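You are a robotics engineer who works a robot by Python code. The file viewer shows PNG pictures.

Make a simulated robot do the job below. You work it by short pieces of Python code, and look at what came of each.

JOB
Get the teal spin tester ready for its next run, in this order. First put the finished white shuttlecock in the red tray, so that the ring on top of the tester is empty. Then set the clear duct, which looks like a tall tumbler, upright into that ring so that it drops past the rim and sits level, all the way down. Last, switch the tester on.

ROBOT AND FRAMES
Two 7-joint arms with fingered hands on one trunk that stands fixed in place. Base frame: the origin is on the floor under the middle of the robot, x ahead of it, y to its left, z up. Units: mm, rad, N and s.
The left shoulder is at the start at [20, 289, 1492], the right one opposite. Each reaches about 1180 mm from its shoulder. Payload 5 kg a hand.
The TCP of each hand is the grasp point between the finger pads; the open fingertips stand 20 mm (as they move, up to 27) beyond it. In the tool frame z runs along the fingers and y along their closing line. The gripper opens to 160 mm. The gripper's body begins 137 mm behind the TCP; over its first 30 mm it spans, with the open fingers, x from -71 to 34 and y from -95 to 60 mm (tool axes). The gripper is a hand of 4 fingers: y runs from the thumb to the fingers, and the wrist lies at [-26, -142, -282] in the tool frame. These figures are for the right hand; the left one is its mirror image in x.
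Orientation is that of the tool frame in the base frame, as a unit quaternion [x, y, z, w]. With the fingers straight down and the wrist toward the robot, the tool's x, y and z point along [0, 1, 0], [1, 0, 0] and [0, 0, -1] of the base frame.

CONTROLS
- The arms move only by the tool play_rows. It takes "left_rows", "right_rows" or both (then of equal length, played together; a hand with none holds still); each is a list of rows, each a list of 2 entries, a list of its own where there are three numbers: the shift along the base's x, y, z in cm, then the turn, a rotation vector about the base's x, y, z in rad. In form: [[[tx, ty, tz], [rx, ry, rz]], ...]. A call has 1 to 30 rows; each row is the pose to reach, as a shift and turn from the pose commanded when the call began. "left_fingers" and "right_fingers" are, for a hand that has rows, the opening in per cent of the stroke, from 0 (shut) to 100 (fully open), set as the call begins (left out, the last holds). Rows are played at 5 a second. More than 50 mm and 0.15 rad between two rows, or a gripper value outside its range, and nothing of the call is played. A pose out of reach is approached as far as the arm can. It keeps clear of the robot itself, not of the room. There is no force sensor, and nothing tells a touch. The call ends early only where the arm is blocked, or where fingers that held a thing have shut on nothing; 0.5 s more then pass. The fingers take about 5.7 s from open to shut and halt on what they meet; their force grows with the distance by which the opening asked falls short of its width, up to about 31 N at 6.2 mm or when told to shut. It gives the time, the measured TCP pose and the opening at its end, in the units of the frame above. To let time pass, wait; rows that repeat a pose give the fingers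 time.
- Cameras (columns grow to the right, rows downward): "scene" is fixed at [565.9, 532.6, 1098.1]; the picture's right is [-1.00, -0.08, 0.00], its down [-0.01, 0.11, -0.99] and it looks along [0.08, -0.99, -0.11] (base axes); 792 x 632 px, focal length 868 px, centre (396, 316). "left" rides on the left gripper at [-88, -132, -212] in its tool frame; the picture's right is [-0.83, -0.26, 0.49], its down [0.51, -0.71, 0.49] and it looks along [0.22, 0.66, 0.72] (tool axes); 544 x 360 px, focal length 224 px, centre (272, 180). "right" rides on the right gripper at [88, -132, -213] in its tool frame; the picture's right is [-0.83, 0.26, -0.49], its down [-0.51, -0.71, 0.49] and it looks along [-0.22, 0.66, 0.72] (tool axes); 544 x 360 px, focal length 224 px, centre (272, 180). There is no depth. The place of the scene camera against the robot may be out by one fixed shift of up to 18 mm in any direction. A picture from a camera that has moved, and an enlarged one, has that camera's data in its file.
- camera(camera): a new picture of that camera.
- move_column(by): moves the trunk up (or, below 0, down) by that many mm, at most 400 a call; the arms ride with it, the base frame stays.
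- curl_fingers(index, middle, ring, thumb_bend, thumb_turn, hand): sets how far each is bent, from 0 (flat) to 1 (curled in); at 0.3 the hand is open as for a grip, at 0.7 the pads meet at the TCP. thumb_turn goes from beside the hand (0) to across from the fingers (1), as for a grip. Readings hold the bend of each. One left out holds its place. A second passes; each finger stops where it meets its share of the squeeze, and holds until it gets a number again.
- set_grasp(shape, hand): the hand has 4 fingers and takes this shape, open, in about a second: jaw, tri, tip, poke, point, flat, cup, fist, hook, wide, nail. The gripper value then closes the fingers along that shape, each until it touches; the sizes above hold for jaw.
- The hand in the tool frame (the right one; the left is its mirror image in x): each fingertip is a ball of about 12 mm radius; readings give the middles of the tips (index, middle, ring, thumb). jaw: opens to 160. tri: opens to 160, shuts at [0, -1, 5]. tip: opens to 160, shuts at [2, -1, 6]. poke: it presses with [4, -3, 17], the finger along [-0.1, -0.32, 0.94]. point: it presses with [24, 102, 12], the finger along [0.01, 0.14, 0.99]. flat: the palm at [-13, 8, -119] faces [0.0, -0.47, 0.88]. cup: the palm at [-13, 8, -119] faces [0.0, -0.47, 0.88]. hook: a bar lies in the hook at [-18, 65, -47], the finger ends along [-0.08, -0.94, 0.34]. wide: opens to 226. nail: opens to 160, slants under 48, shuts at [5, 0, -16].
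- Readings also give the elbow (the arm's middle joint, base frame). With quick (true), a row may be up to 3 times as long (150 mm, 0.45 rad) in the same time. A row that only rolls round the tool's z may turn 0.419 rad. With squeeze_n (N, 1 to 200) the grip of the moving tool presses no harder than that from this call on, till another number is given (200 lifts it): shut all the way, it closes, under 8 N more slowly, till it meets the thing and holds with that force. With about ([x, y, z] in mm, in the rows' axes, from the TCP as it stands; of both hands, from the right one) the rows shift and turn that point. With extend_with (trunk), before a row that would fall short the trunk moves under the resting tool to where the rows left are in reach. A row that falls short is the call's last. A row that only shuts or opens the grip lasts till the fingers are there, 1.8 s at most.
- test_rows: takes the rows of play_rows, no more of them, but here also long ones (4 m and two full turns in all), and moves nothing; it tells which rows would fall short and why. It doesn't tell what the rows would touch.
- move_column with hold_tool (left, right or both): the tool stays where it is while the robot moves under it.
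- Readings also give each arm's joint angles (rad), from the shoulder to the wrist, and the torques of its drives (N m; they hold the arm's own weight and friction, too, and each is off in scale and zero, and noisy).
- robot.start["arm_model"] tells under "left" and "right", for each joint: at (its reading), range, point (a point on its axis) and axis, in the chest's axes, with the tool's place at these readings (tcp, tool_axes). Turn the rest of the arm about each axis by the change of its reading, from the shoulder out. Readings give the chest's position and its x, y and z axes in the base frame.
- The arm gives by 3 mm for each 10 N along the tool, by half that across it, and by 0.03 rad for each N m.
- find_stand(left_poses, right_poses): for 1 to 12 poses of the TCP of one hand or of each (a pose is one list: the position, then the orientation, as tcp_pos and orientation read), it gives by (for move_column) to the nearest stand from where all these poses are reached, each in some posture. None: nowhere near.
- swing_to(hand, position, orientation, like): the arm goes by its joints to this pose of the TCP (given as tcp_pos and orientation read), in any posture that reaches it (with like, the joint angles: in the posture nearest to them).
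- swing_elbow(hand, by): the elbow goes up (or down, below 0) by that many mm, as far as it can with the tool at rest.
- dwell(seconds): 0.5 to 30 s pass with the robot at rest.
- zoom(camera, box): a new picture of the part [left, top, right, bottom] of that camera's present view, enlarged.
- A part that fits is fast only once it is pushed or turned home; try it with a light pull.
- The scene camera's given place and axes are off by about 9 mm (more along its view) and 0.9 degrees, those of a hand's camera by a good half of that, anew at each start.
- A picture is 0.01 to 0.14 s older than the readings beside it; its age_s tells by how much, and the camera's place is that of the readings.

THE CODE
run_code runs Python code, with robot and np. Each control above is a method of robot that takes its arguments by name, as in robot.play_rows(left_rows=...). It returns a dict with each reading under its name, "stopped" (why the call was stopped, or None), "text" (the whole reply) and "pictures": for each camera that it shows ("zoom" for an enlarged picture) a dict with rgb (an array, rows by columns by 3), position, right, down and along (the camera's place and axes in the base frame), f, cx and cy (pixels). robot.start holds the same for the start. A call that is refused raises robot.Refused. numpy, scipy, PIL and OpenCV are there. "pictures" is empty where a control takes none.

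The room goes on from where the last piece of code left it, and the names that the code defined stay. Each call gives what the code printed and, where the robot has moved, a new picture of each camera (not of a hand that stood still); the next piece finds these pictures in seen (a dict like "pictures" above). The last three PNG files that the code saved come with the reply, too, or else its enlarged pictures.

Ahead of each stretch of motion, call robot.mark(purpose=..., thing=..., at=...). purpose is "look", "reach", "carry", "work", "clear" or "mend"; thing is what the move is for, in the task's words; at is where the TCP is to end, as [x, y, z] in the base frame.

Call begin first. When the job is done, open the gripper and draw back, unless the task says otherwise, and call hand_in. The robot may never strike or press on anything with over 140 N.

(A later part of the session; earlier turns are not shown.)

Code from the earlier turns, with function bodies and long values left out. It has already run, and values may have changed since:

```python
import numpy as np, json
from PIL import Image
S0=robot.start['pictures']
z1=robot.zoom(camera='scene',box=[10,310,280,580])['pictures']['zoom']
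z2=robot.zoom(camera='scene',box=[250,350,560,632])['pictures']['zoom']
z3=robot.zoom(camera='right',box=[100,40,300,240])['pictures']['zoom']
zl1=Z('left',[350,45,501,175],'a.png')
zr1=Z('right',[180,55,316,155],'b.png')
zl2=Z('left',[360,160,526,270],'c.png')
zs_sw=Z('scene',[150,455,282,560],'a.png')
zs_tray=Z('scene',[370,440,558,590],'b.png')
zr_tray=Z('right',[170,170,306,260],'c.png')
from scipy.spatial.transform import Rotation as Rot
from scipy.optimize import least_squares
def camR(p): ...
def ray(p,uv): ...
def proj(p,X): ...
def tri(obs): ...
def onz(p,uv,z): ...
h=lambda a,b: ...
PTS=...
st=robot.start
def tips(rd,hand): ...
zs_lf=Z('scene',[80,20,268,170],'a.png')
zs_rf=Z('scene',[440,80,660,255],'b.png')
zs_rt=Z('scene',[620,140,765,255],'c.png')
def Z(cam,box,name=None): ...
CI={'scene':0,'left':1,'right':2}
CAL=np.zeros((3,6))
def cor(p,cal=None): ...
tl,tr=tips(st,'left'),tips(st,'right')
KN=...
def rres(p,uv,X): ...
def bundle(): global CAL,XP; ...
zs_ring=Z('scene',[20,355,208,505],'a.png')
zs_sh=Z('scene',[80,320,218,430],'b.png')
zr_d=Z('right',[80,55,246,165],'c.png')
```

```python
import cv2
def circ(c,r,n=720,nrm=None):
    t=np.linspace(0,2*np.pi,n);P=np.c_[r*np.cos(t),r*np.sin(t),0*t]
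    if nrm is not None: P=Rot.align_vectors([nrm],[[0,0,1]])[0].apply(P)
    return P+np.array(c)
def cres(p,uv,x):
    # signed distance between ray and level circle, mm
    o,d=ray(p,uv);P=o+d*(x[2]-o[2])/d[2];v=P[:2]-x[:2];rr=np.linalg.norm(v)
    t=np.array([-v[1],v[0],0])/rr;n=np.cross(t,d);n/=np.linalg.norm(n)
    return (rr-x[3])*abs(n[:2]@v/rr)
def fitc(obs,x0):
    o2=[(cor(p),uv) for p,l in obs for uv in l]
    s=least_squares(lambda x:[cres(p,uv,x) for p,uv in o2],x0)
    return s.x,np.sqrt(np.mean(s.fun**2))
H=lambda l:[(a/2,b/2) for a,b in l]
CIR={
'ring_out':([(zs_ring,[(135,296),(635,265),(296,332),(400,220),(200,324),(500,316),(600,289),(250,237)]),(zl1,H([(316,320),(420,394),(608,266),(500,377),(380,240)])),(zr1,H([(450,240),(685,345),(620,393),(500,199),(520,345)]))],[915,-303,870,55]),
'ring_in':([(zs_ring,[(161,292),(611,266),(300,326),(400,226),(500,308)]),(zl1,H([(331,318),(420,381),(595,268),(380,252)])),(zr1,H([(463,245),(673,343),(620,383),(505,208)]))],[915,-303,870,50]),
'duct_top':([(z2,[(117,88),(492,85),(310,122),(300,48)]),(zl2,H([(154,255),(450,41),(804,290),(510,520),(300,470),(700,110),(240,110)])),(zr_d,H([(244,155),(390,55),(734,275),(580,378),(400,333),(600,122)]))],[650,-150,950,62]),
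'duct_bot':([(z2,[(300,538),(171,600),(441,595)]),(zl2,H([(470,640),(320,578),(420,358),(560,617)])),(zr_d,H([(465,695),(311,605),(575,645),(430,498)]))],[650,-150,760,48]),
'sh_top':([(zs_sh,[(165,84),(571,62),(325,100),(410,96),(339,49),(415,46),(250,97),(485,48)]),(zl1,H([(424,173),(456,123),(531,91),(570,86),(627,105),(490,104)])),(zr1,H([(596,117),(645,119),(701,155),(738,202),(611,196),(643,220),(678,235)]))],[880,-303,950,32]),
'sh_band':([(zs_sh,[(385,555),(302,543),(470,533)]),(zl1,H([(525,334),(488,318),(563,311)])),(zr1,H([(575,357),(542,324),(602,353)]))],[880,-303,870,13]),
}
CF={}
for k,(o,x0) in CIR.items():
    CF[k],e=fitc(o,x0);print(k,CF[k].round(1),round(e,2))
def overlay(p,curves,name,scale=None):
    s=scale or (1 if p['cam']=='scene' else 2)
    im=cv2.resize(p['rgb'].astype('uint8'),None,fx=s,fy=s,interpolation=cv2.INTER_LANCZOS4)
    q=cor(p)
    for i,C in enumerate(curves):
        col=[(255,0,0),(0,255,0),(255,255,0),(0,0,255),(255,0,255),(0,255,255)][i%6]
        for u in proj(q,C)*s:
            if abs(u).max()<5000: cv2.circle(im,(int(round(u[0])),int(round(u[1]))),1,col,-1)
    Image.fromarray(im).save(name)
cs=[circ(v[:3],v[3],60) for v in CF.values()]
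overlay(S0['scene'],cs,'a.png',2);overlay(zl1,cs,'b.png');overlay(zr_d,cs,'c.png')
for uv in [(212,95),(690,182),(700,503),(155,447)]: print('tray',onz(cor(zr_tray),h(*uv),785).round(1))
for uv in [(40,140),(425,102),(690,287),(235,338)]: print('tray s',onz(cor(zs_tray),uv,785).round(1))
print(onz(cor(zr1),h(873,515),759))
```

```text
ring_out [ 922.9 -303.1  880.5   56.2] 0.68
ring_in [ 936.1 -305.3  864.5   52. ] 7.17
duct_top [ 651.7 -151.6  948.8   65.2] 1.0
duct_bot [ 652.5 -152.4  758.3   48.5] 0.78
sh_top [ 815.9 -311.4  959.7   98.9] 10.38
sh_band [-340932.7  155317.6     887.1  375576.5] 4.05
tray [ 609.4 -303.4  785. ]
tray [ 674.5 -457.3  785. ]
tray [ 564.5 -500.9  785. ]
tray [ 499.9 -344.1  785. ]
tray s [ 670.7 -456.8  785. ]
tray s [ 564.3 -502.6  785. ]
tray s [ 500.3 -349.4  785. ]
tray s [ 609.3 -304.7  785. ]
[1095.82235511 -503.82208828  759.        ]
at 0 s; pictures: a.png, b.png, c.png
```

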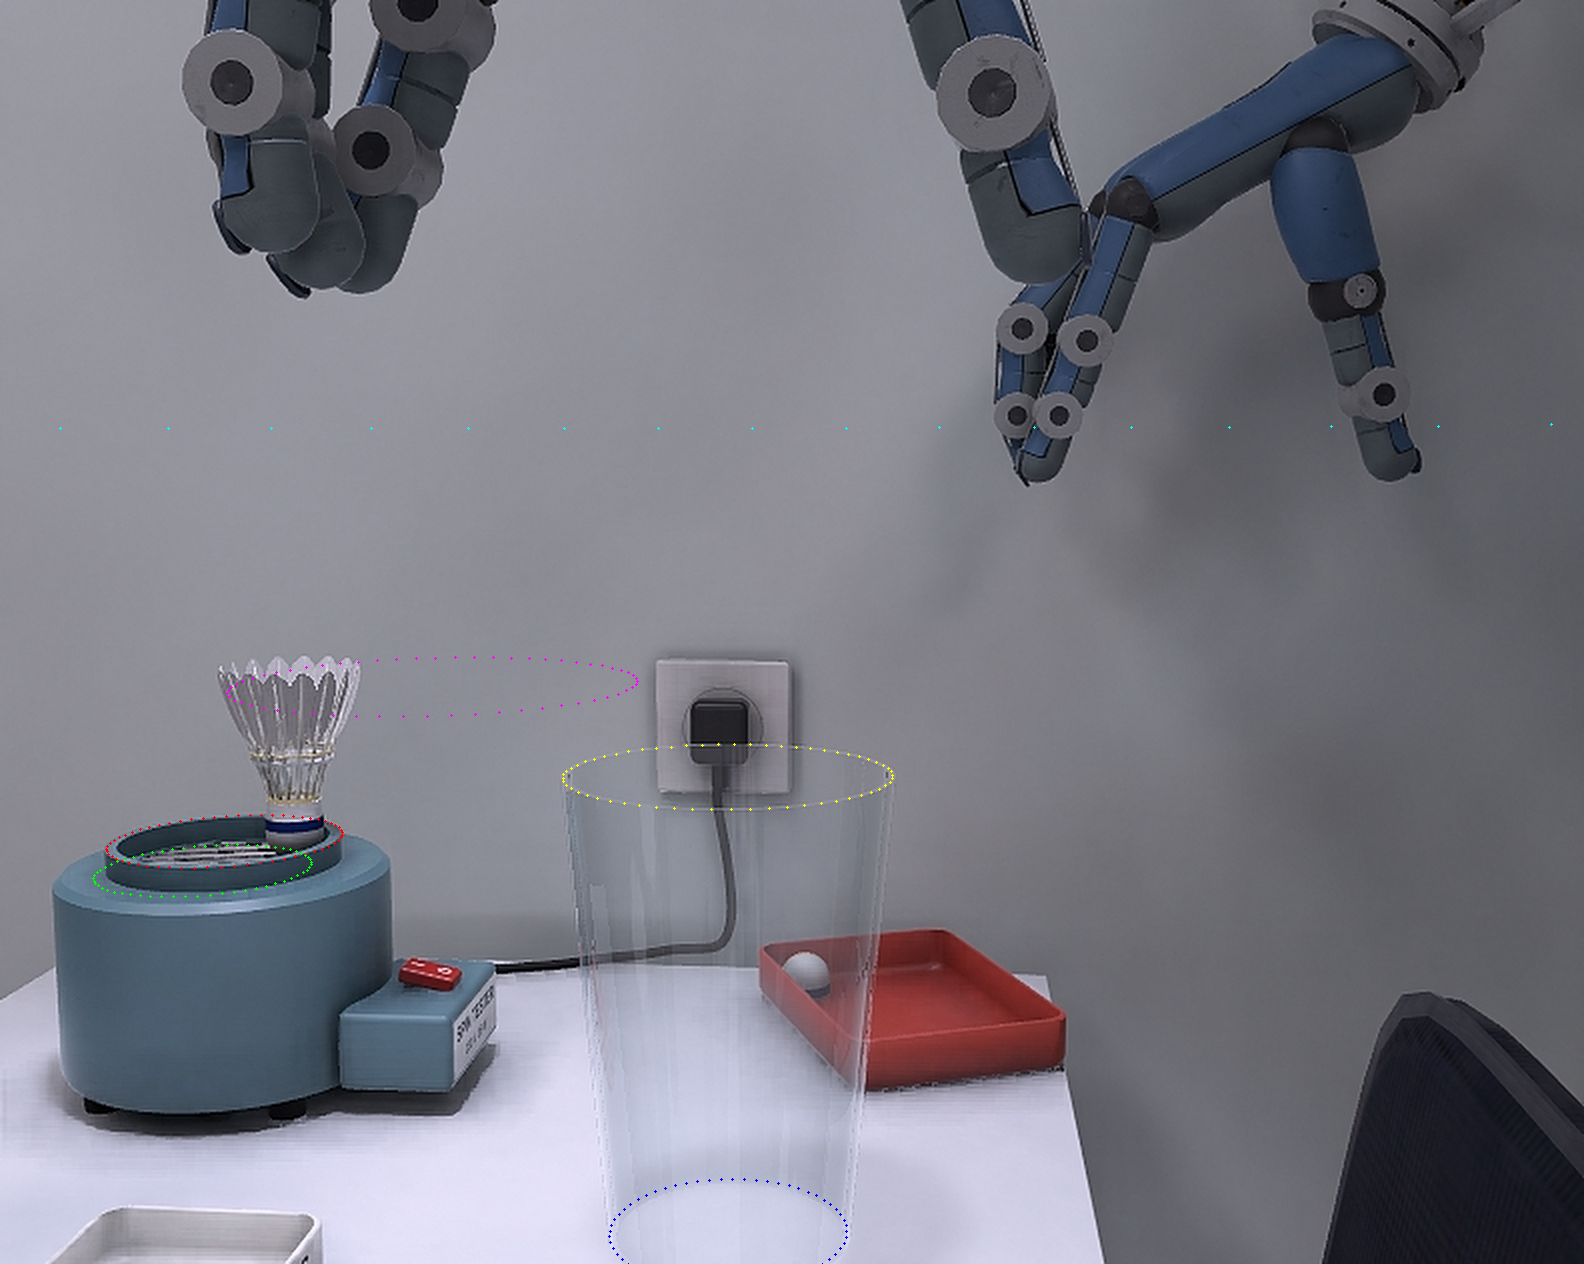

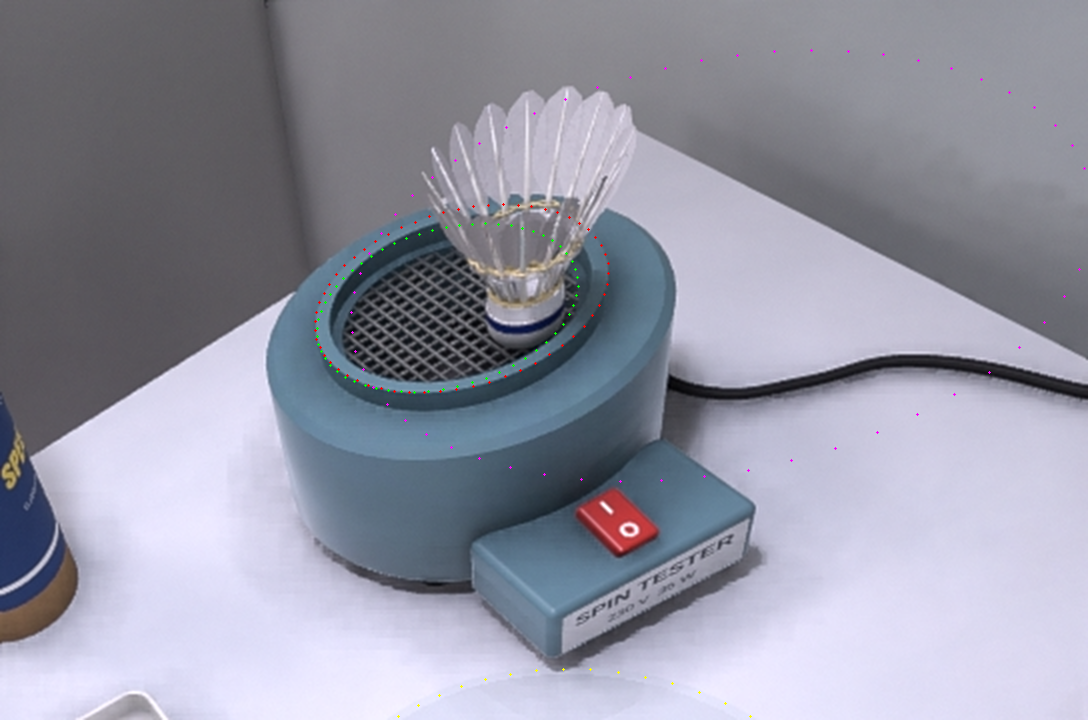

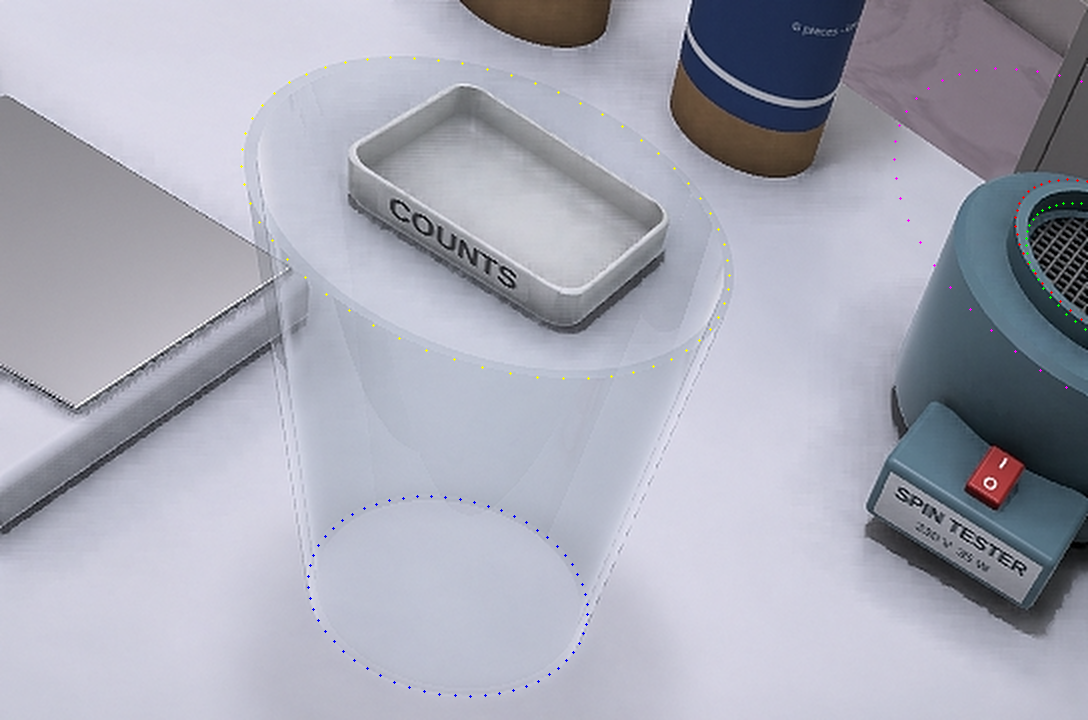

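```python
TT=np.linspace(0,2*np.pi,360,endpoint=False);UC=np.c_[np.cos(TT),np.sin(TT),0*TT]
def cres(p,uv,x):
    o,d=ray(p,uv);P=x[:3]+x[3]*UC-o
    E=P-np.outer(P@d,d);i=np.argmin((E**2).sum(1));t=TT[i]
    for _ in range(3):
        u=np.array([np.cos(t),np.sin(t),0]);w=np.array([-u[1],u[0],0])
        e=x[:3]+x[3]*u-o;e-=d*(e@d);w2=w-d*(w@d)
        t-=np.clip((e@w2)/(x[3]*(w2@w2)+1e-9),-.01,.01)
    u=np.array([np.cos(t),np.sin(t),0]);e=x[:3]+x[3]*u-o;e-=d*(e@d)
    Q=o+d*(x[2]-o[2])/d[2]
    return np.linalg.norm(e)*np.sign(np.linalg.norm(Q[:2]-x[:2])-x[3])
init={'ring_in':[923,-303,880,51],'sh_top':[888,-305,952,33],'sh_band':[888,-305,880,13.5]}
for k,(o,x0) in CIR.items():
    CF[k],e=fitc(o,np.array(init.get(k,CF[k]),float));print(k,CF[k].round(1),round(e,2))
def bundle(verbose=True):
    global CAL,XP,CF
    names=list(PTS);cn=list(CIR)
    x0=np.r_[CAL.ravel(),np.concatenate([tri([(cor(p),uv) for p,uv in PTS[n]])[0] for n in names]),np.concatenate([CF[k] for k in cn])]
    sig=np.array([[10,10,12,.01,.01,.01],[3,3,4,.006,.006,.006],[3,3,4,.006,.006,.006]])
    N=18+3*len(names)
    def f(x):
        cal=x[:18].reshape(3,6);X=x[18:N].reshape(-1,3);C=x[N:].reshape(-1,4);r=[(cal/sig).ravel()]
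        cache={}
        def cc(p):
            if id(p) not in cache: cache[id(p)]=cor(p,cal)
            return cache[id(p)]
        for n,Xn in zip(names,X):
            for p,uv in PTS[n]: r.append(rres(cc(p),uv,Xn)/0.6)
        for p,uv,Xk in KN: r.append(rres(cc(p),uv,Xk)/1.2)
        for k,c in zip(cn,C):
            for p,l in CIR[k][0]: r.append(np.array([cres(cc(p),uv,c) for uv in l])/(0.4 if p['cam']=='scene' else 1.0))
        return np.concatenate(r)
    s=least_squares(f,x0,x_scale='jac',loss='soft_l1',f_scale=1.5,max_nfev=15)
    CAL=s.x[:18].reshape(3,6);XP=dict(zip(names,s.x[18:N].reshape(-1,3)));CF=dict(zip(cn,s.x[N:].reshape(-1,4)))
    cov=np.linalg.inv(s.jac.T@s.jac);sd=np.sqrt(np.diag(cov))
    print('cost',s.cost);print(np.array2string(CAL,precision=4,suppress_small=True))
    for i,n in enumerate(names): print(n,XP[n].round(1),sd[18+3*i:21+3*i].round(1),[rres(cor(p),uv,XP[n]).round(1).tolist() for p,uv in PTS[n]] if verbose else '')
    for i,k in enumerate(cn): print(k,CF[k].round(1),sd[N+4*i:N+4*i+4].round(1),[[round(float(cres(cor(p),uv,CF[k])),1) for uv in l] for p,l in CIR[k][0]] if verbose else '')
    print([rres(cor(p),uv,X).round(1).tolist() for p,uv,X in KN])
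bundle()
L=cor(S0['left']);Rr=cor(S0['right'])
for n,uv in {'tube blue base':(329,152),'green base':(300,172),'third':(246,190),'counts':(345,190),'scale':(355,275)}.items(): print(n,onz(L,uv,760).round())
for z in (950,1000,1050): print(z,onz(L,(298,88),z).round(),onz(L,(259,118),z).round())
print('plug',tri([(cor(S0['scene']),(360,383)),(cor(zr_tray),h(985,128))]))
```

```text
ring_out [ 922.9 -303.1  880.5   56.2] 0.68
ring_in [ 922.6 -303.4  880.2   50.5] 0.77
duct_top [ 651.7 -151.6  948.8   65.2] 1.0
duct_bot [ 652.5 -152.4  758.4   48.5] 0.78
sh_top [ 889.8 -313.1  967.1   34.1] 0.73
sh_band [ 891.3 -313.4  884.6   14.2] 0.37
cost 21.44445447329846
[[-5.4425 10.8887 14.1966 -0.0065  0.0036  0.0007]
 [-1.1516 -0.3767 -5.1191 -0.0016  0.003   0.0022]
 [-0.8354 -0.884  -3.6798  0.0052 -0.0028 -0.0032]]
O [ 811.4 -300.5  817.6] [1.6 3.6 1.9] [[0.0, -0.1], [-0.2, 0.1], [0.1, 0.1]]
I [ 824.7 -300.5  820.3] [1.7 3.6 1.9] [[-0.0, 0.1], [0.1, 0.1], [0.1, -0.2]]
lTL [ 795.8 -260.4  804.9] [1.5 3.4 2. ] [[0.1, 0.3], [0.1, -0.2], [-0.0, -0.2]]
lBL [ 796.2 -260.5  777.2] [1.6 3.5 2.1] [[-0.2, -0.3], [-0.1, -0.3], [-0.4, 0.6]]
lTR [ 796.6 -341.4  804.5] [1.6 3.8 2. ] [[-0.3, -0.2], [0.1, 0.1], [-0.1, 0.2]]
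lBR [ 797.3 -342.7  775.6] [1.7 3.9 2.2] [[-0.5, -0.3], [0.2, -0.1], [-0.5, 0.3]]
tabc [ 501.1 -499.8  758.6] [1.3 4.3 2.1] [[0.3, 0.1], [0.2, -0.2]]
cork [ 641.6 -442.6  773.6] [1.3 4.1 2. ] [[0.1, 0.0], [0.0, -0.1]]
ring_out [ 921.1 -300.7  882.3   56.3] [2.  3.7 1.7 0.4] [[-0.0, 0.1, 0.1, 0.1, -0.0, 0.3, 0.2, 0.5], [-0.1, 0.1, -0.4, -1.2, -0.3], [-0.1, -0.5, 0.5, -0.1, -1.8]]
ring_in [ 921.1 -301.   882.1   50.6] [2.1 3.7 1.7 0.4] [[0.2, 0.1, 0.1, 0.0, -0.2], [-0.5, -1.1, 0.6, -0.8], [0.0, -1.0, 0.2, 0.6]]
duct_top [ 651.  -149.6  950.2   65.6] [0.8 2.6 1.  0.4] [[0.2, 0.1, -0.1, 0.0], [0.4, -1.1, -0.1, -0.1, 0.0, 0.5, -1.3], [-0.1, 0.5, 0.8, -0.1, -0.9, -3.0]]
duct_bot [ 651.6 -150.2  759.9   48.9] [1.1 3.  2.  0.3] [[0.0, 0.1, 0.1], [0.0, -0.3, 0.5, -0.3], [-0.0, 0.2, -1.1, -1.3]]
sh_top [ 889.4 -311.2  968.5   34. ] [1.8 3.6 1.3 0.4] [[0.1, -0.0, 0.0, -0.1, -0.0, 0.1, -0.2, -0.0], [-0.1, 0.4, -0.2, 0.0, -0.5, 0.1], [-0.4, -0.1, -0.7, 0.5, 0.9, 0.5, -0.3]]
sh_band [ 889.5 -311.   886.5   14.1] [1.9 3.7 1.7 0.3] [[0.0, 0.0, 0.1], [-0.2, -0.3, -0.5], [-0.2, 0.1, 0.1]]
[[0.1, 0.2], [-0.2, -0.1], [-0.5, 0.6], [0.6, -0.6], [0.3, -0.8], [-0.1, 0.2]]
tube blue base [1012.  -78.  760.]
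green base [1002.   40.  760.]
third [1065.  256.  760.]
counts [855. -54. 760.]
scale [639.  33. 760.]
950 [1139.  -95.  950.] [1126.   56.  950.]
1000 [1061.  -87. 1000.] [1049.   45. 1000.]
1050 [ 982.  -80. 1050.] [ 972.   34. 1050.]
plug (array([ 696.62321225, -523.8796031 ,  874.71017517]), [5.6, 5.6])
at 0 s; pictures: none, as the robot has not moved
```

```python
for uv in [(177,358),(205,292),(168,358),(195,292)]: print('floor/wall',onz(Rr,uv,0).round(), onz(Rr,uv,80).round())
R0=Rot.from_matrix(np.array([[0,1,0],[1,0,0],[0,0,-1]]).T)
CMD={'p':np.array(st['right_tcp_pos'],float),'R':Rot.from_quat(st['right_orientation'])}
from scipy.interpolate import BSpline
def path(ctrl,n=None,vmax=38,R1=None,rspan=(0,0.85)):
    """smooth B-spline from the commanded pose through the hull of ctrl, eased"""
    P=np.array([CMD['p']]+[np.array(c,float) for c in ctrl]);k=min(2,len(P)-1)
    kn=np.r_[[0]*k,np.linspace(0,1,len(P)-k+1),[1]*k]
    Q=BSpline(kn,P,k)(np.linspace(0,1,2000));s=np.r_[0,np.cumsum(np.linalg.norm(np.diff(Q,axis=0),axis=1))]
    if n is None: n=int(min(30,max(3,np.ceil(1.5*s[-1]/vmax))))
    t=np.arange(1,n+1)/n;e=3*t**2-2*t**3
    W=np.c_[[np.interp(e*s[-1],s,Q[:,i]) for i in range(3)]].T
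    rv=np.zeros(3) if R1 is None else (R1*CMD['R'].inv()).as_rotvec()
    tr_=np.clip((t-rspan[0])/(rspan[1]-rspan[0]),0,1);er=3*tr_**2-2*tr_**3
    return [[((w-CMD['p'])/10).tolist(),(rv*a).tolist()] for w,a in zip(W,er)]
def show(r):
    print('stopped',r['stopped'],'clock',r['clock'])
    for k in ('tcp_pos','orientation','grip_width','shape','bend','fingertips','joint angles','joint torques','elbow'): print(' ',k,r.get('right_'+k))
    print('  chest',r.get('chest position'),'cmd',CMD['p'].round(1),'left',r.get('left_tcp_pos'))
def play(rows,**kw):
    global last
    r=robot.play_rows(right_rows=rows,**kw);last=r
    CMD['p']=CMD['p']+np.array(rows[-1][0])*10;CMD['R']=Rot.from_rotvec(rows[-1][1])*CMD['R']
    show(r)
    if r['stopped']: print(r['text'])
    return r
rows=path([[700,-330,1070],[889.5,-311,1060],[889.5,-311,1005]],R1=R0)
print(len(rows));t=robot.test_rows(right_rows=rows);print(t['text'],t.keys())
q=R0.as_quat().tolist()
print(robot.find_stand(right_poses=[[889.5,-311,955]+q,[580,-392,846]+q,[651,-150,940]+q,[921,-301,1090]+q,[921,-301,1050]+q])['text'])
zz=Z('right',[0,160,302,360],'a.png')
```

```text
floor/wall [ 274. -595.    0.] [ 275. -579.   80.]
floor/wall [ 551. -589.    0.] [ 534. -574.   80.]
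floor/wall [ 264. -559.    0.] [ 266. -545.   80.]
floor/wall [ 532. -542.    0.] [ 517. -530.   80.]
21
every row is in reach
right fingertips at the last pose, as now bent (base frame): [[979.0, -299.0, 1002.0], [980.0, -329.0, 1001.0], [981.0, -358.0, 1007.0], [795.0, -310.0, 1004.0]] dict_keys(['stopped', 'text', 'every row is in reach', 'right fingertips at the last pose, as now bent (base frame)', 'pictures'])
by: -100.0
at 0 s; pictures: scene, a.png
```

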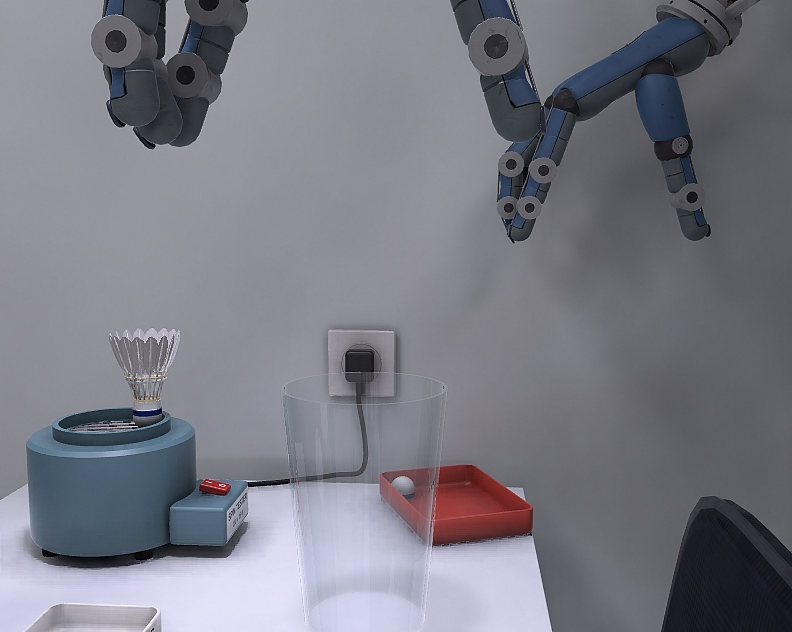

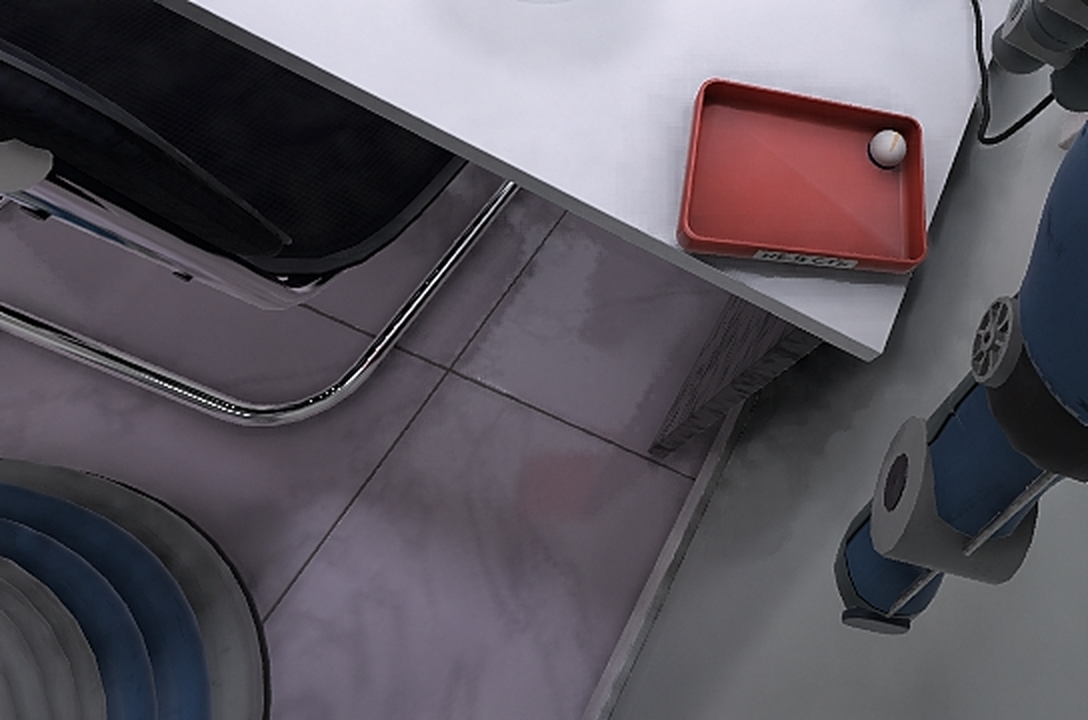

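```python
def rel(p,R=R0): return [((np.array(p)-CMD['p'])/10).tolist(),(R*CMD['R'].inv()).as_rotvec().tolist()]
def pitchR(deg,yaw=0): return Rot.from_euler('z',yaw,degrees=True)*Rot.from_euler('y',-deg,degrees=True)*R0
Ipt=np.array([825,-300.5,818])
poses=[([889.5,-311,1030],R0),([889.5,-311,950],R0),([889.5,-311,1000],R0),([580,-392,950],R0),([580,-392,843],R0),([580,-392,1000],R0),([651,-150,1000],R0),([651,-150,935],R0),([700,-180,1090],R0),([921,-301,1090],R0),([921,-301,1045],R0),([921,-301,1110],R0),([750,-301,1110],R0)]
print(robot.test_rows(right_rows=[rel(*a) for a in poses])['text'])
for p,R in poses: print(p,robot.find_stand(right_poses=[list(p)+R.as_quat().tolist()])['text'])
for nm,tp,dirn,pits in (('poke',[4,-3,17],[-.1,-.32,.94],(30,40,50)),('point',[24,102,12],[.01,.14,.99],(5,15,25))):
    for pit in pits:
        R=pitchR(pit);p=Ipt-R.apply(tp)
        print(nm,pit,p.round(),'finger',R.apply(dirn).round(2),'wrist',(p+R.apply([-26,-142,-282])).round(),robot.find_stand(right_poses=[p.tolist()+R.as_quat().tolist()])['text'],robot.test_rows(right_rows=[rel([750,-301,1110]),rel(p,R)])['text'][:60])
```

```text
every row is in reach
right fingertips at the last pose, as now bent (base frame): [[839.0, -289.0, 1107.0], [840.0, -319.0, 1106.0], [841.0, -348.0, 1112.0], [655.0, -300.0, 1109.0]]
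[889.5, -311, 1030] by: -100.0
[889.5, -311, 950] by: -200.0
[889.5, -311, 1000] by: -200.0
[580, -392, 950] by: 0.0
[580, -392, 843] by: 0.0
[580, -392, 1000] by: 0.0
[651, -150, 1000] by: 0.0
[651, -150, 935] by: 0.0
[700, -180, 1090] by: 0.0
[921, -301, 1090] by: -100.0
[921, -301, 1045] by: -100.0
[921, -301, 1110] by: 0.0
[750, -301, 1110] by: 0.0
poke 30 [ 819. -304.  834.] finger [ 0.19 -0.1  -0.97] wrist [ 555. -330. 1007.] by: -100.0 every row is in reach
right fingertips at the last pose, as 
poke 40 [ 816. -304.  833.] finger [ 0.36 -0.1  -0.93] wrist [ 526. -330.  958.] by: -100.0 every row is in reach
right fingertips at the last pose, as 
poke 50 [ 814. -304.  831.] finger [ 0.51 -0.1  -0.85] wrist [ 507. -330.  904.] by: -100.0 every row is in reach
right fingertips at the last pose, as 
point 5 [ 722. -324.  821.] finger [ 0.23  0.01 -0.97] wrist [ 556. -350. 1090.] by: 0.0 every row is in reach
right fingertips at the last pose, as 
point 15 [ 723. -324.  803.] finger [ 0.39  0.01 -0.92] wrist [ 513. -350. 1039.] by: 0.0 every row is in reach
right fingertips at the last pose, as 
point 25 [ 727. -324.  786.] finger [ 0.55  0.01 -0.84] wrist [ 480. -350.  981.] by: 0.0 every row is in reach
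right fingertips at the last pose, as
at 0 s; pictures: scene
```

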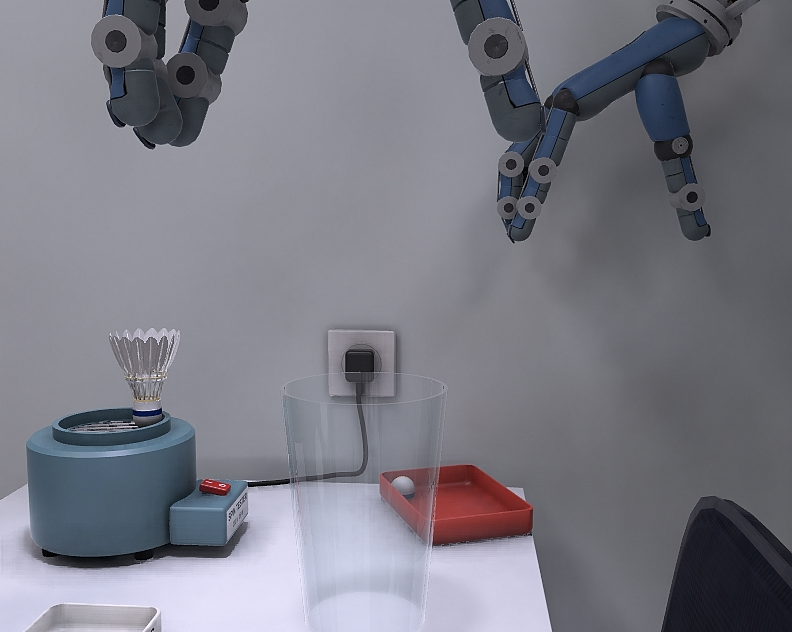

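```python
robot.mark(purpose='reach',thing='white shuttlecock',at=[889.5,-311,955])
r=robot.set_grasp(shape='tri',hand='right');show(r)
rd_tri=r
z_tri=Z('scene',[470,20,770,260],'a.png')
rows=path([[700,-345,1070],[889.5,-311,1060],[889.5,-311,1003]],R1=R0)
r1=play(rows,right_fingers=60)
zs1=Z('scene',[20,170,360,440],'b.png')
```

```text
stopped None clock 0.9
  tcp_pos [422.3, -428.9, 1075.1]
  orientation [0.707, 0.707, 0.0, -0.003]
  grip_width 158.6
  shape tri
  bend [0.3, 0.3, 0.94, 0.3, 0.97]
  fingertips [[15.6, 92.3, 5.6], [-16.1, 91.9, 6.0], [-44.4, -11.0, -84.1], [0.1, -93.0, 3.7]]
  joint angles [2.34, 0.264, -0.459, 2.527, -0.55, 0.908, 0.044]
  joint torques [34.08, -2.09, -3.81, 2.6, 0.58, 4.84, 0.13]
  elbow [348.0, -421.4, 1769.0]
  chest [9.3, -5.0, 1490.5] cmd [ 423.5 -426.8 1074.3] left [637.0, 56.7, 1140.3]
stopped None clock 6.5
  tcp_pos [886.1, -309.3, 1005.4]
  orientation [0.708, 0.707, 0.0, -0.002]
  grip_width 96.5
  shape tri
  bend [0.46, 0.46, 0.95, 0.46, 0.99]
  fingertips [[15.1, 59.5, 6.2], [-16.4, 60.3, 5.8], [-44.9, -11.2, -87.4], [-0.3, -61.7, 4.9]]
  joint angles [1.892, 0.101, 0.04, 1.232, -0.367, -0.01, 0.26]
  joint torques [64.13, 4.7, -0.46, -12.44, 0.67, 4.57, 0.2]
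  elbow [454.0, -331.1, 1598.5]
  chest [12.8, -2.0, 1490.5] cmd [ 889.5 -311.  1003. ] left [637.1, 56.6, 1140.3]
at 6 s; pictures: scene, right, a.png, b.png
```

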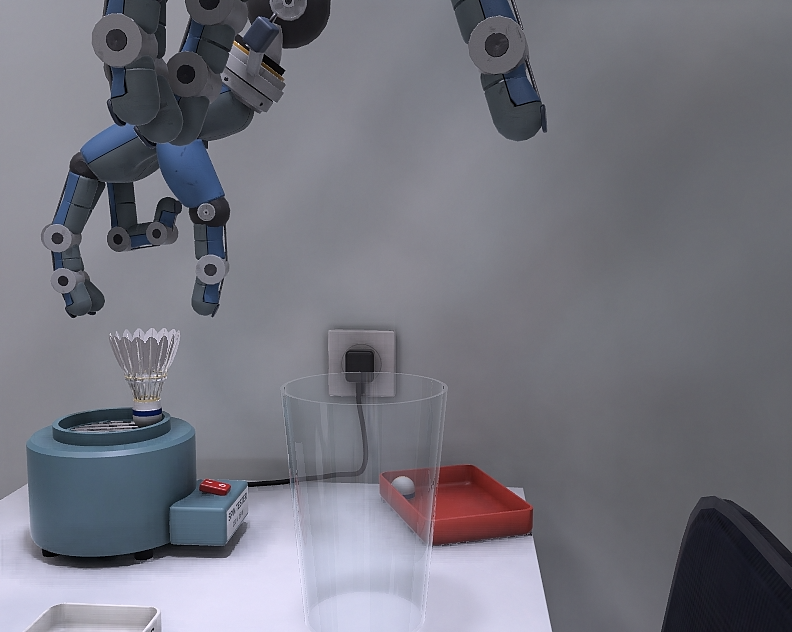

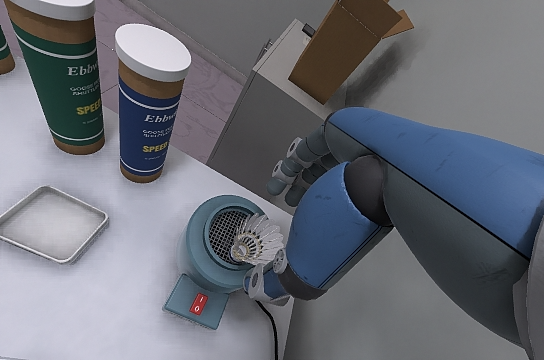

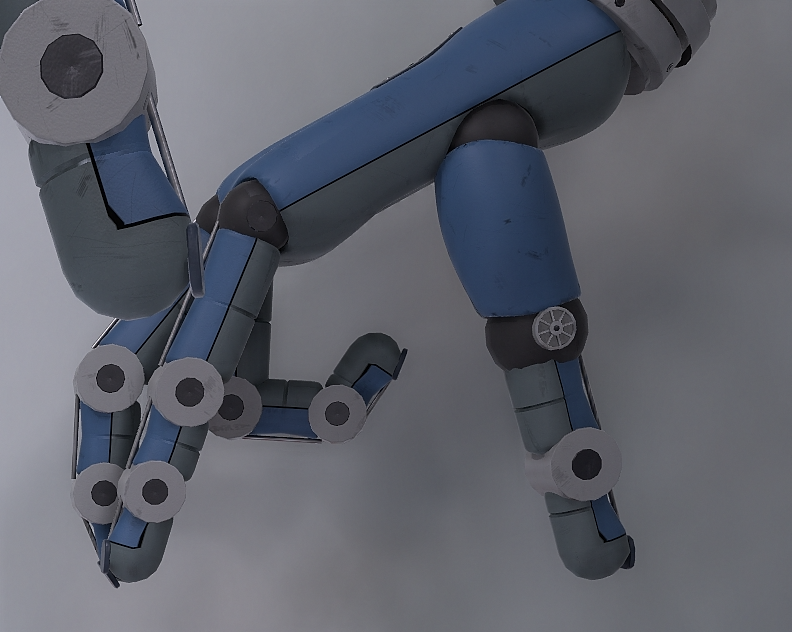

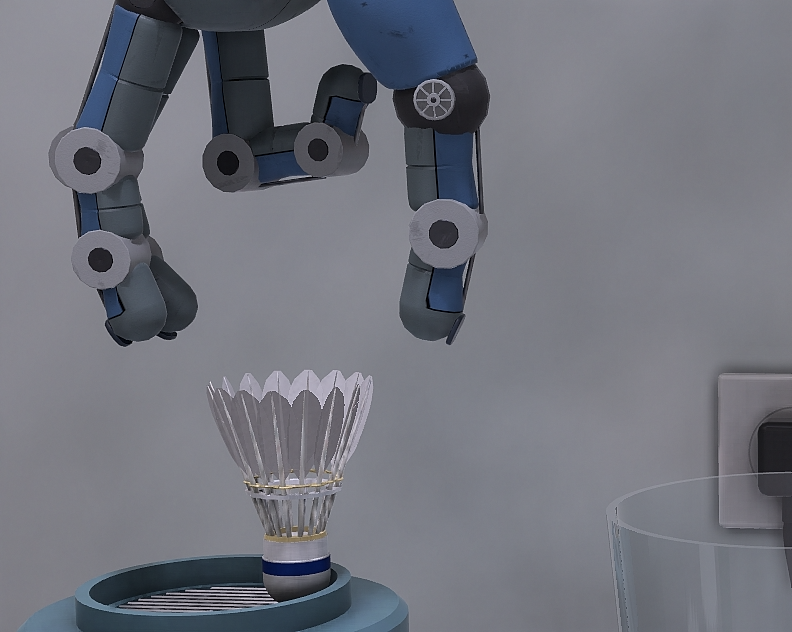

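```python
zr2=Z('right',[130,185,356,335],'a.png')
zs2=Z('scene',[50,240,238,390],'b.png')
zl3=Z('left',[290,0,516,150],'c.png')
print(zr2['position'],zl3['position'],zl1['position'],zl3['along'],zl1['along'])
T1=tips(r1,'right');print(T1.round(1))
for p in (zr2,zs2,zl3):
    s=1 if p['cam']=='scene' else 2
    print(p['cam'],(proj(cor(p),T1)*s).round().tolist(),{k:(proj(cor(p),v)*s).round().tolist() for k,v in XP.items()})
```

```text
[ 755.2 -223.  1217.1] [ 505.9  -32.9 1351.5] [ 504.3  -31.7 1350.8] [ 0.6542  0.2203 -0.7235] [ 0.6562  0.2166 -0.7228]
[[ 945.6 -294.3  999.1]
 [ 946.4 -325.8  999.4]
 [ 875.1 -354.4 1092.7]
 [ 824.4 -309.5 1000.7]]
right [[702.0, 13.0], [794.0, 65.0], [1124.0, 215.0], [619.0, 470.0]] {'O': [[332.0, 592.0]], 'I': [[354.0, 547.0]], 'lTL': [[182.0, 599.0]], 'lBL': [[171.0, 604.0]], 'lTR': [[413.0, 692.0]], 'lBR': [[392.0, 692.0]], 'tabc': [[414.0, 2576.0]], 'cork': [[465.0, 1473.0]]}
scene [[131.0, 266.0], [185.0, 251.0], [504.0, -140.0], [663.0, 257.0]] {'O': [[726.0, 1033.0]], 'I': [[670.0, 1021.0]], 'lTL': [[746.0, 1145.0]], 'lBL': [[747.0, 1263.0]], 'lTR': [[832.0, 1035.0]], 'lBR': [[833.0, 1146.0]], 'tabc': [[1993.0, 1044.0]], 'cork': [[1487.0, 1044.0]]}
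left [[519.0, 263.0], [584.0, 217.0], [798.0, -24.0], [758.0, 345.0]] {'O': [[730.0, 675.0]], 'I': [[711.0, 656.0]], 'lTL': [[672.0, 753.0]], 'lBL': [[671.0, 782.0]], 'lTR': [[835.0, 664.0]], 'lBR': [[829.0, 697.0]], 'tabc': [[2132.0, 1041.0]], 'cork': [[1411.0, 804.0]]}
at 6 s; pictures: a.png, b.png, c.png
```

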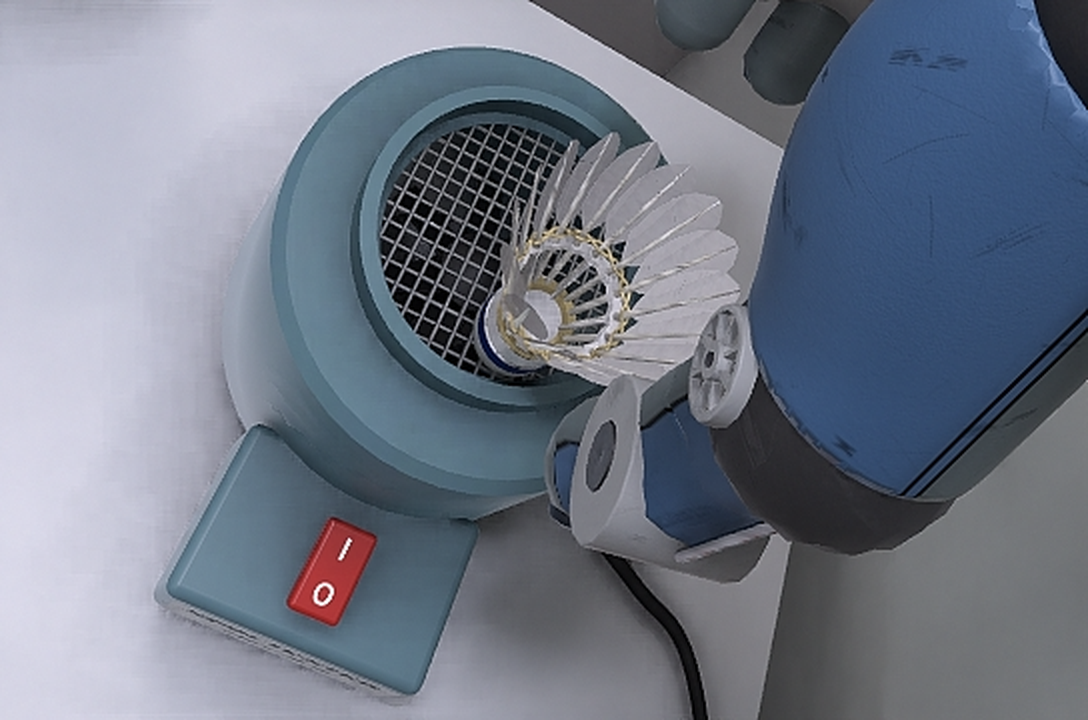

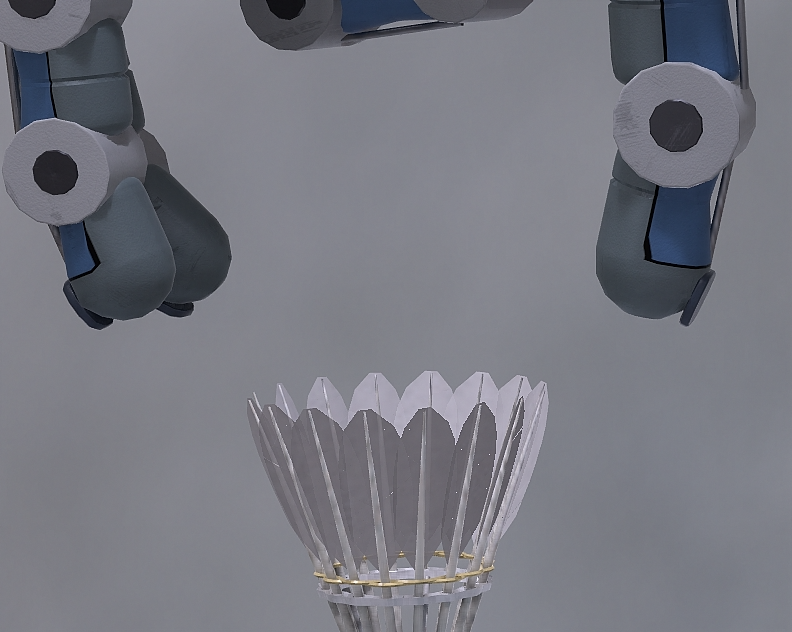

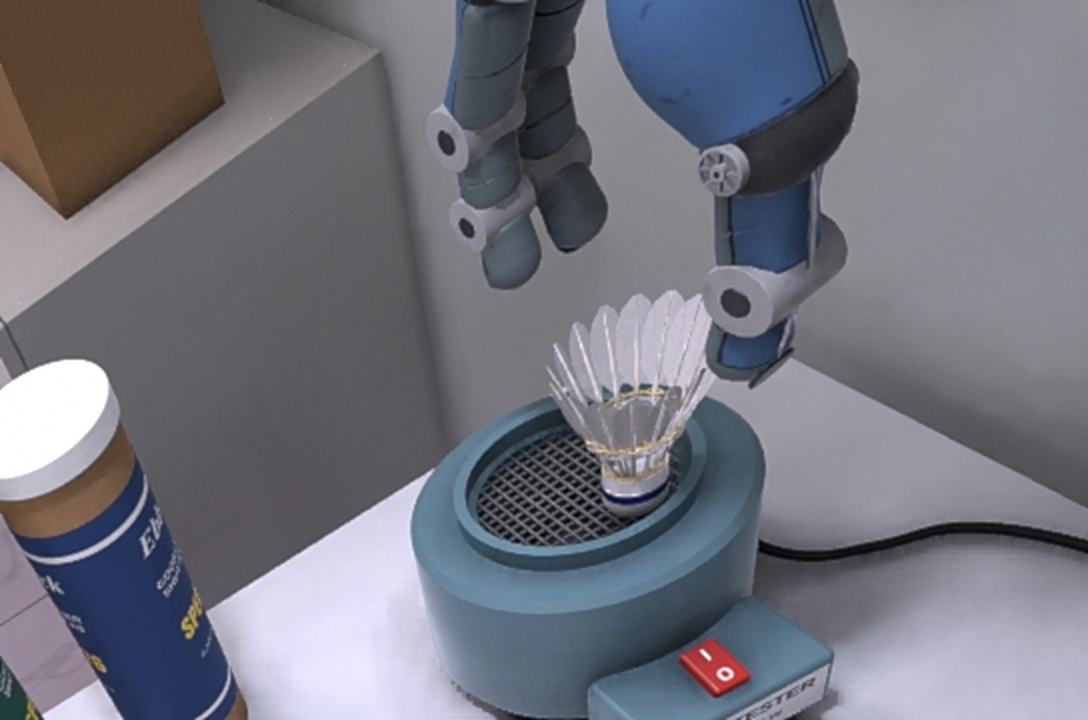

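```python
def fixL(p):
    for k in('position','right','down','along'): p[k]=zl1[k]
    return p
fixL(zl3)
print({k:(proj(cor(zl3),XP[k])*2).round().tolist() for k in 'OI'})
F1=[]
for a,b,t in zip([(125,271),(182,255),(649,266)],[(511,260),(577,219),(745,345)],T1[[0,1,3]]):
    X,e=tri([(cor(zs2),a),(cor(zl3),h(*b))]);F1.append(X);print(X.round(1),e,(X-t).round(1))
for k,uv in (('O',(324,594)),('I',(345,549))): print(k,onz(cor(zr2),h(*uv),XP[k][2]).round(1),XP[k].round(1))
overlay(zr2,[circ(CF[k][:3],CF[k][3],90) for k in('ring_out','ring_in','sh_top','sh_band')],'a.png')
```

```text
{'O': [[726.0, 676.0]], 'I': [[706.0, 657.0]]}
[ 948.5 -295.3  998.6] [1.2, 1.2] [ 2.9 -1.  -0.4]
[ 947.6 -325.6  998.9] [0.6, 0.6] [ 1.2  0.2 -0.5]
[ 828.2 -309.8  998.6] [0.3, 0.3] [ 3.8 -0.3 -2. ]
O [ 809.9 -298.4  817.6] [ 811.4 -300.5  817.6]
I [ 823.2 -298.1  820.3] [ 824.7 -300.5  820.3]
at 6 s; pictures: a.png
```

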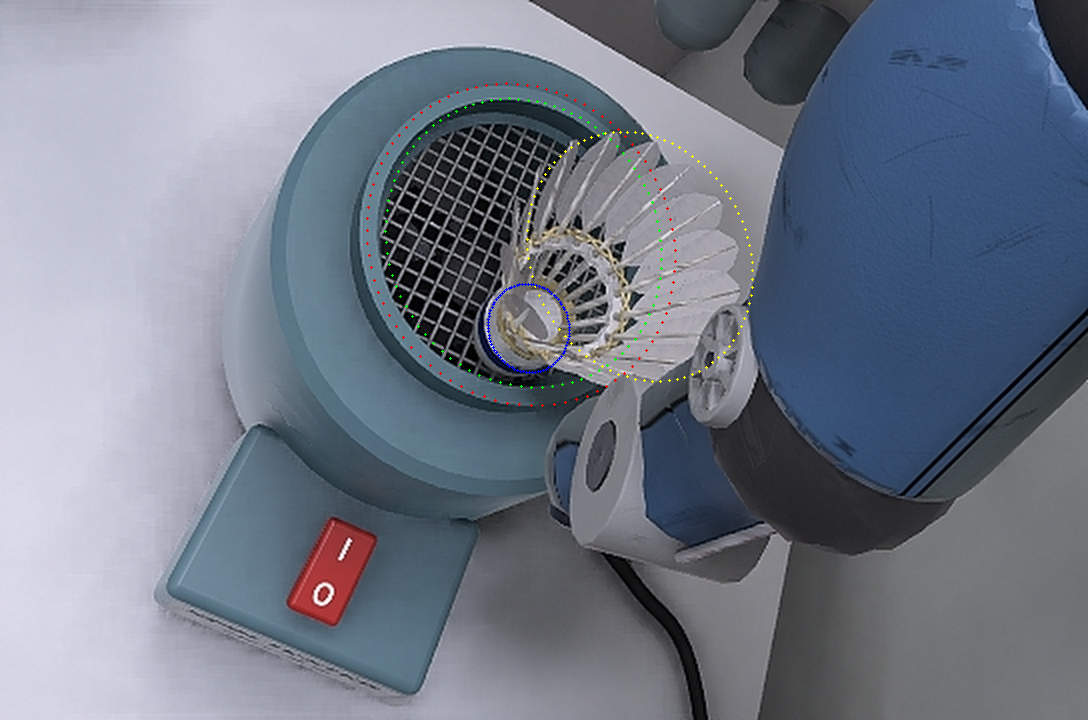

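```python
r=play(path([[888.8,-311.3,959]],n=5),right_fingers=50)
hold=lambda n:[[[0,0,0],[0,0,0]]]*n
r2=play(hold(1),right_fingers=0,squeeze_n=3)
zs3=Z('scene',[50,280,250,440],'a.png')
zl4=fixL(Z('left',[340,20,516,136],'b.png'))
```

```text
stopped None clock 8.0
  tcp_pos [886.5, -311.9, 961.0]
  orientation [0.707, 0.707, 0.0, -0.003]
  grip_width 79.1
  shape tri
  bend [0.5, 0.5, 0.95, 0.5, 1.0]
  fingertips [[15.4, 52.2, 6.4], [-15.1, 52.6, 6.5], [-44.9, -11.2, -87.4], [-0.1, -52.9, 5.0]]
  joint angles [1.808, 0.099, 0.038, 1.173, -0.361, 0.016, 0.257]
  joint torques [64.73, 5.08, -1.0, -12.07, 0.73, 4.66, 0.17]
  elbow [460.9, -333.8, 1564.0]
  chest [13.0, -2.1, 1490.5] cmd [ 888.8 -311.3  959. ] left [637.2, 56.5, 1140.4]
stopped None clock 10.0
  tcp_pos [886.5, -311.8, 961.0]
  orientation [0.707, 0.707, 0.0, -0.003]
  grip_width 50.6
  shape tri
  bend [0.58, 0.57, 0.98, 0.57, 1.0]
  fingertips [[15.8, 36.5, 5.7], [-15.1, 38.4, 5.4], [-44.7, -10.1, -94.6], [-0.3, -40.8, 5.0]]
  joint angles [1.808, 0.098, 0.038, 1.173, -0.361, 0.016, 0.257]
  joint torques [65.23, 4.99, -0.51, -12.26, 0.72, 4.51, 0.14]
  elbow [460.9, -333.8, 1564.0]
  chest [13.0, -2.1, 1490.5] cmd [ 888.8 -311.3  959. ] left [637.3, 56.6, 1140.3]
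at 10 s; pictures: scene, right, a.png, b.png
```

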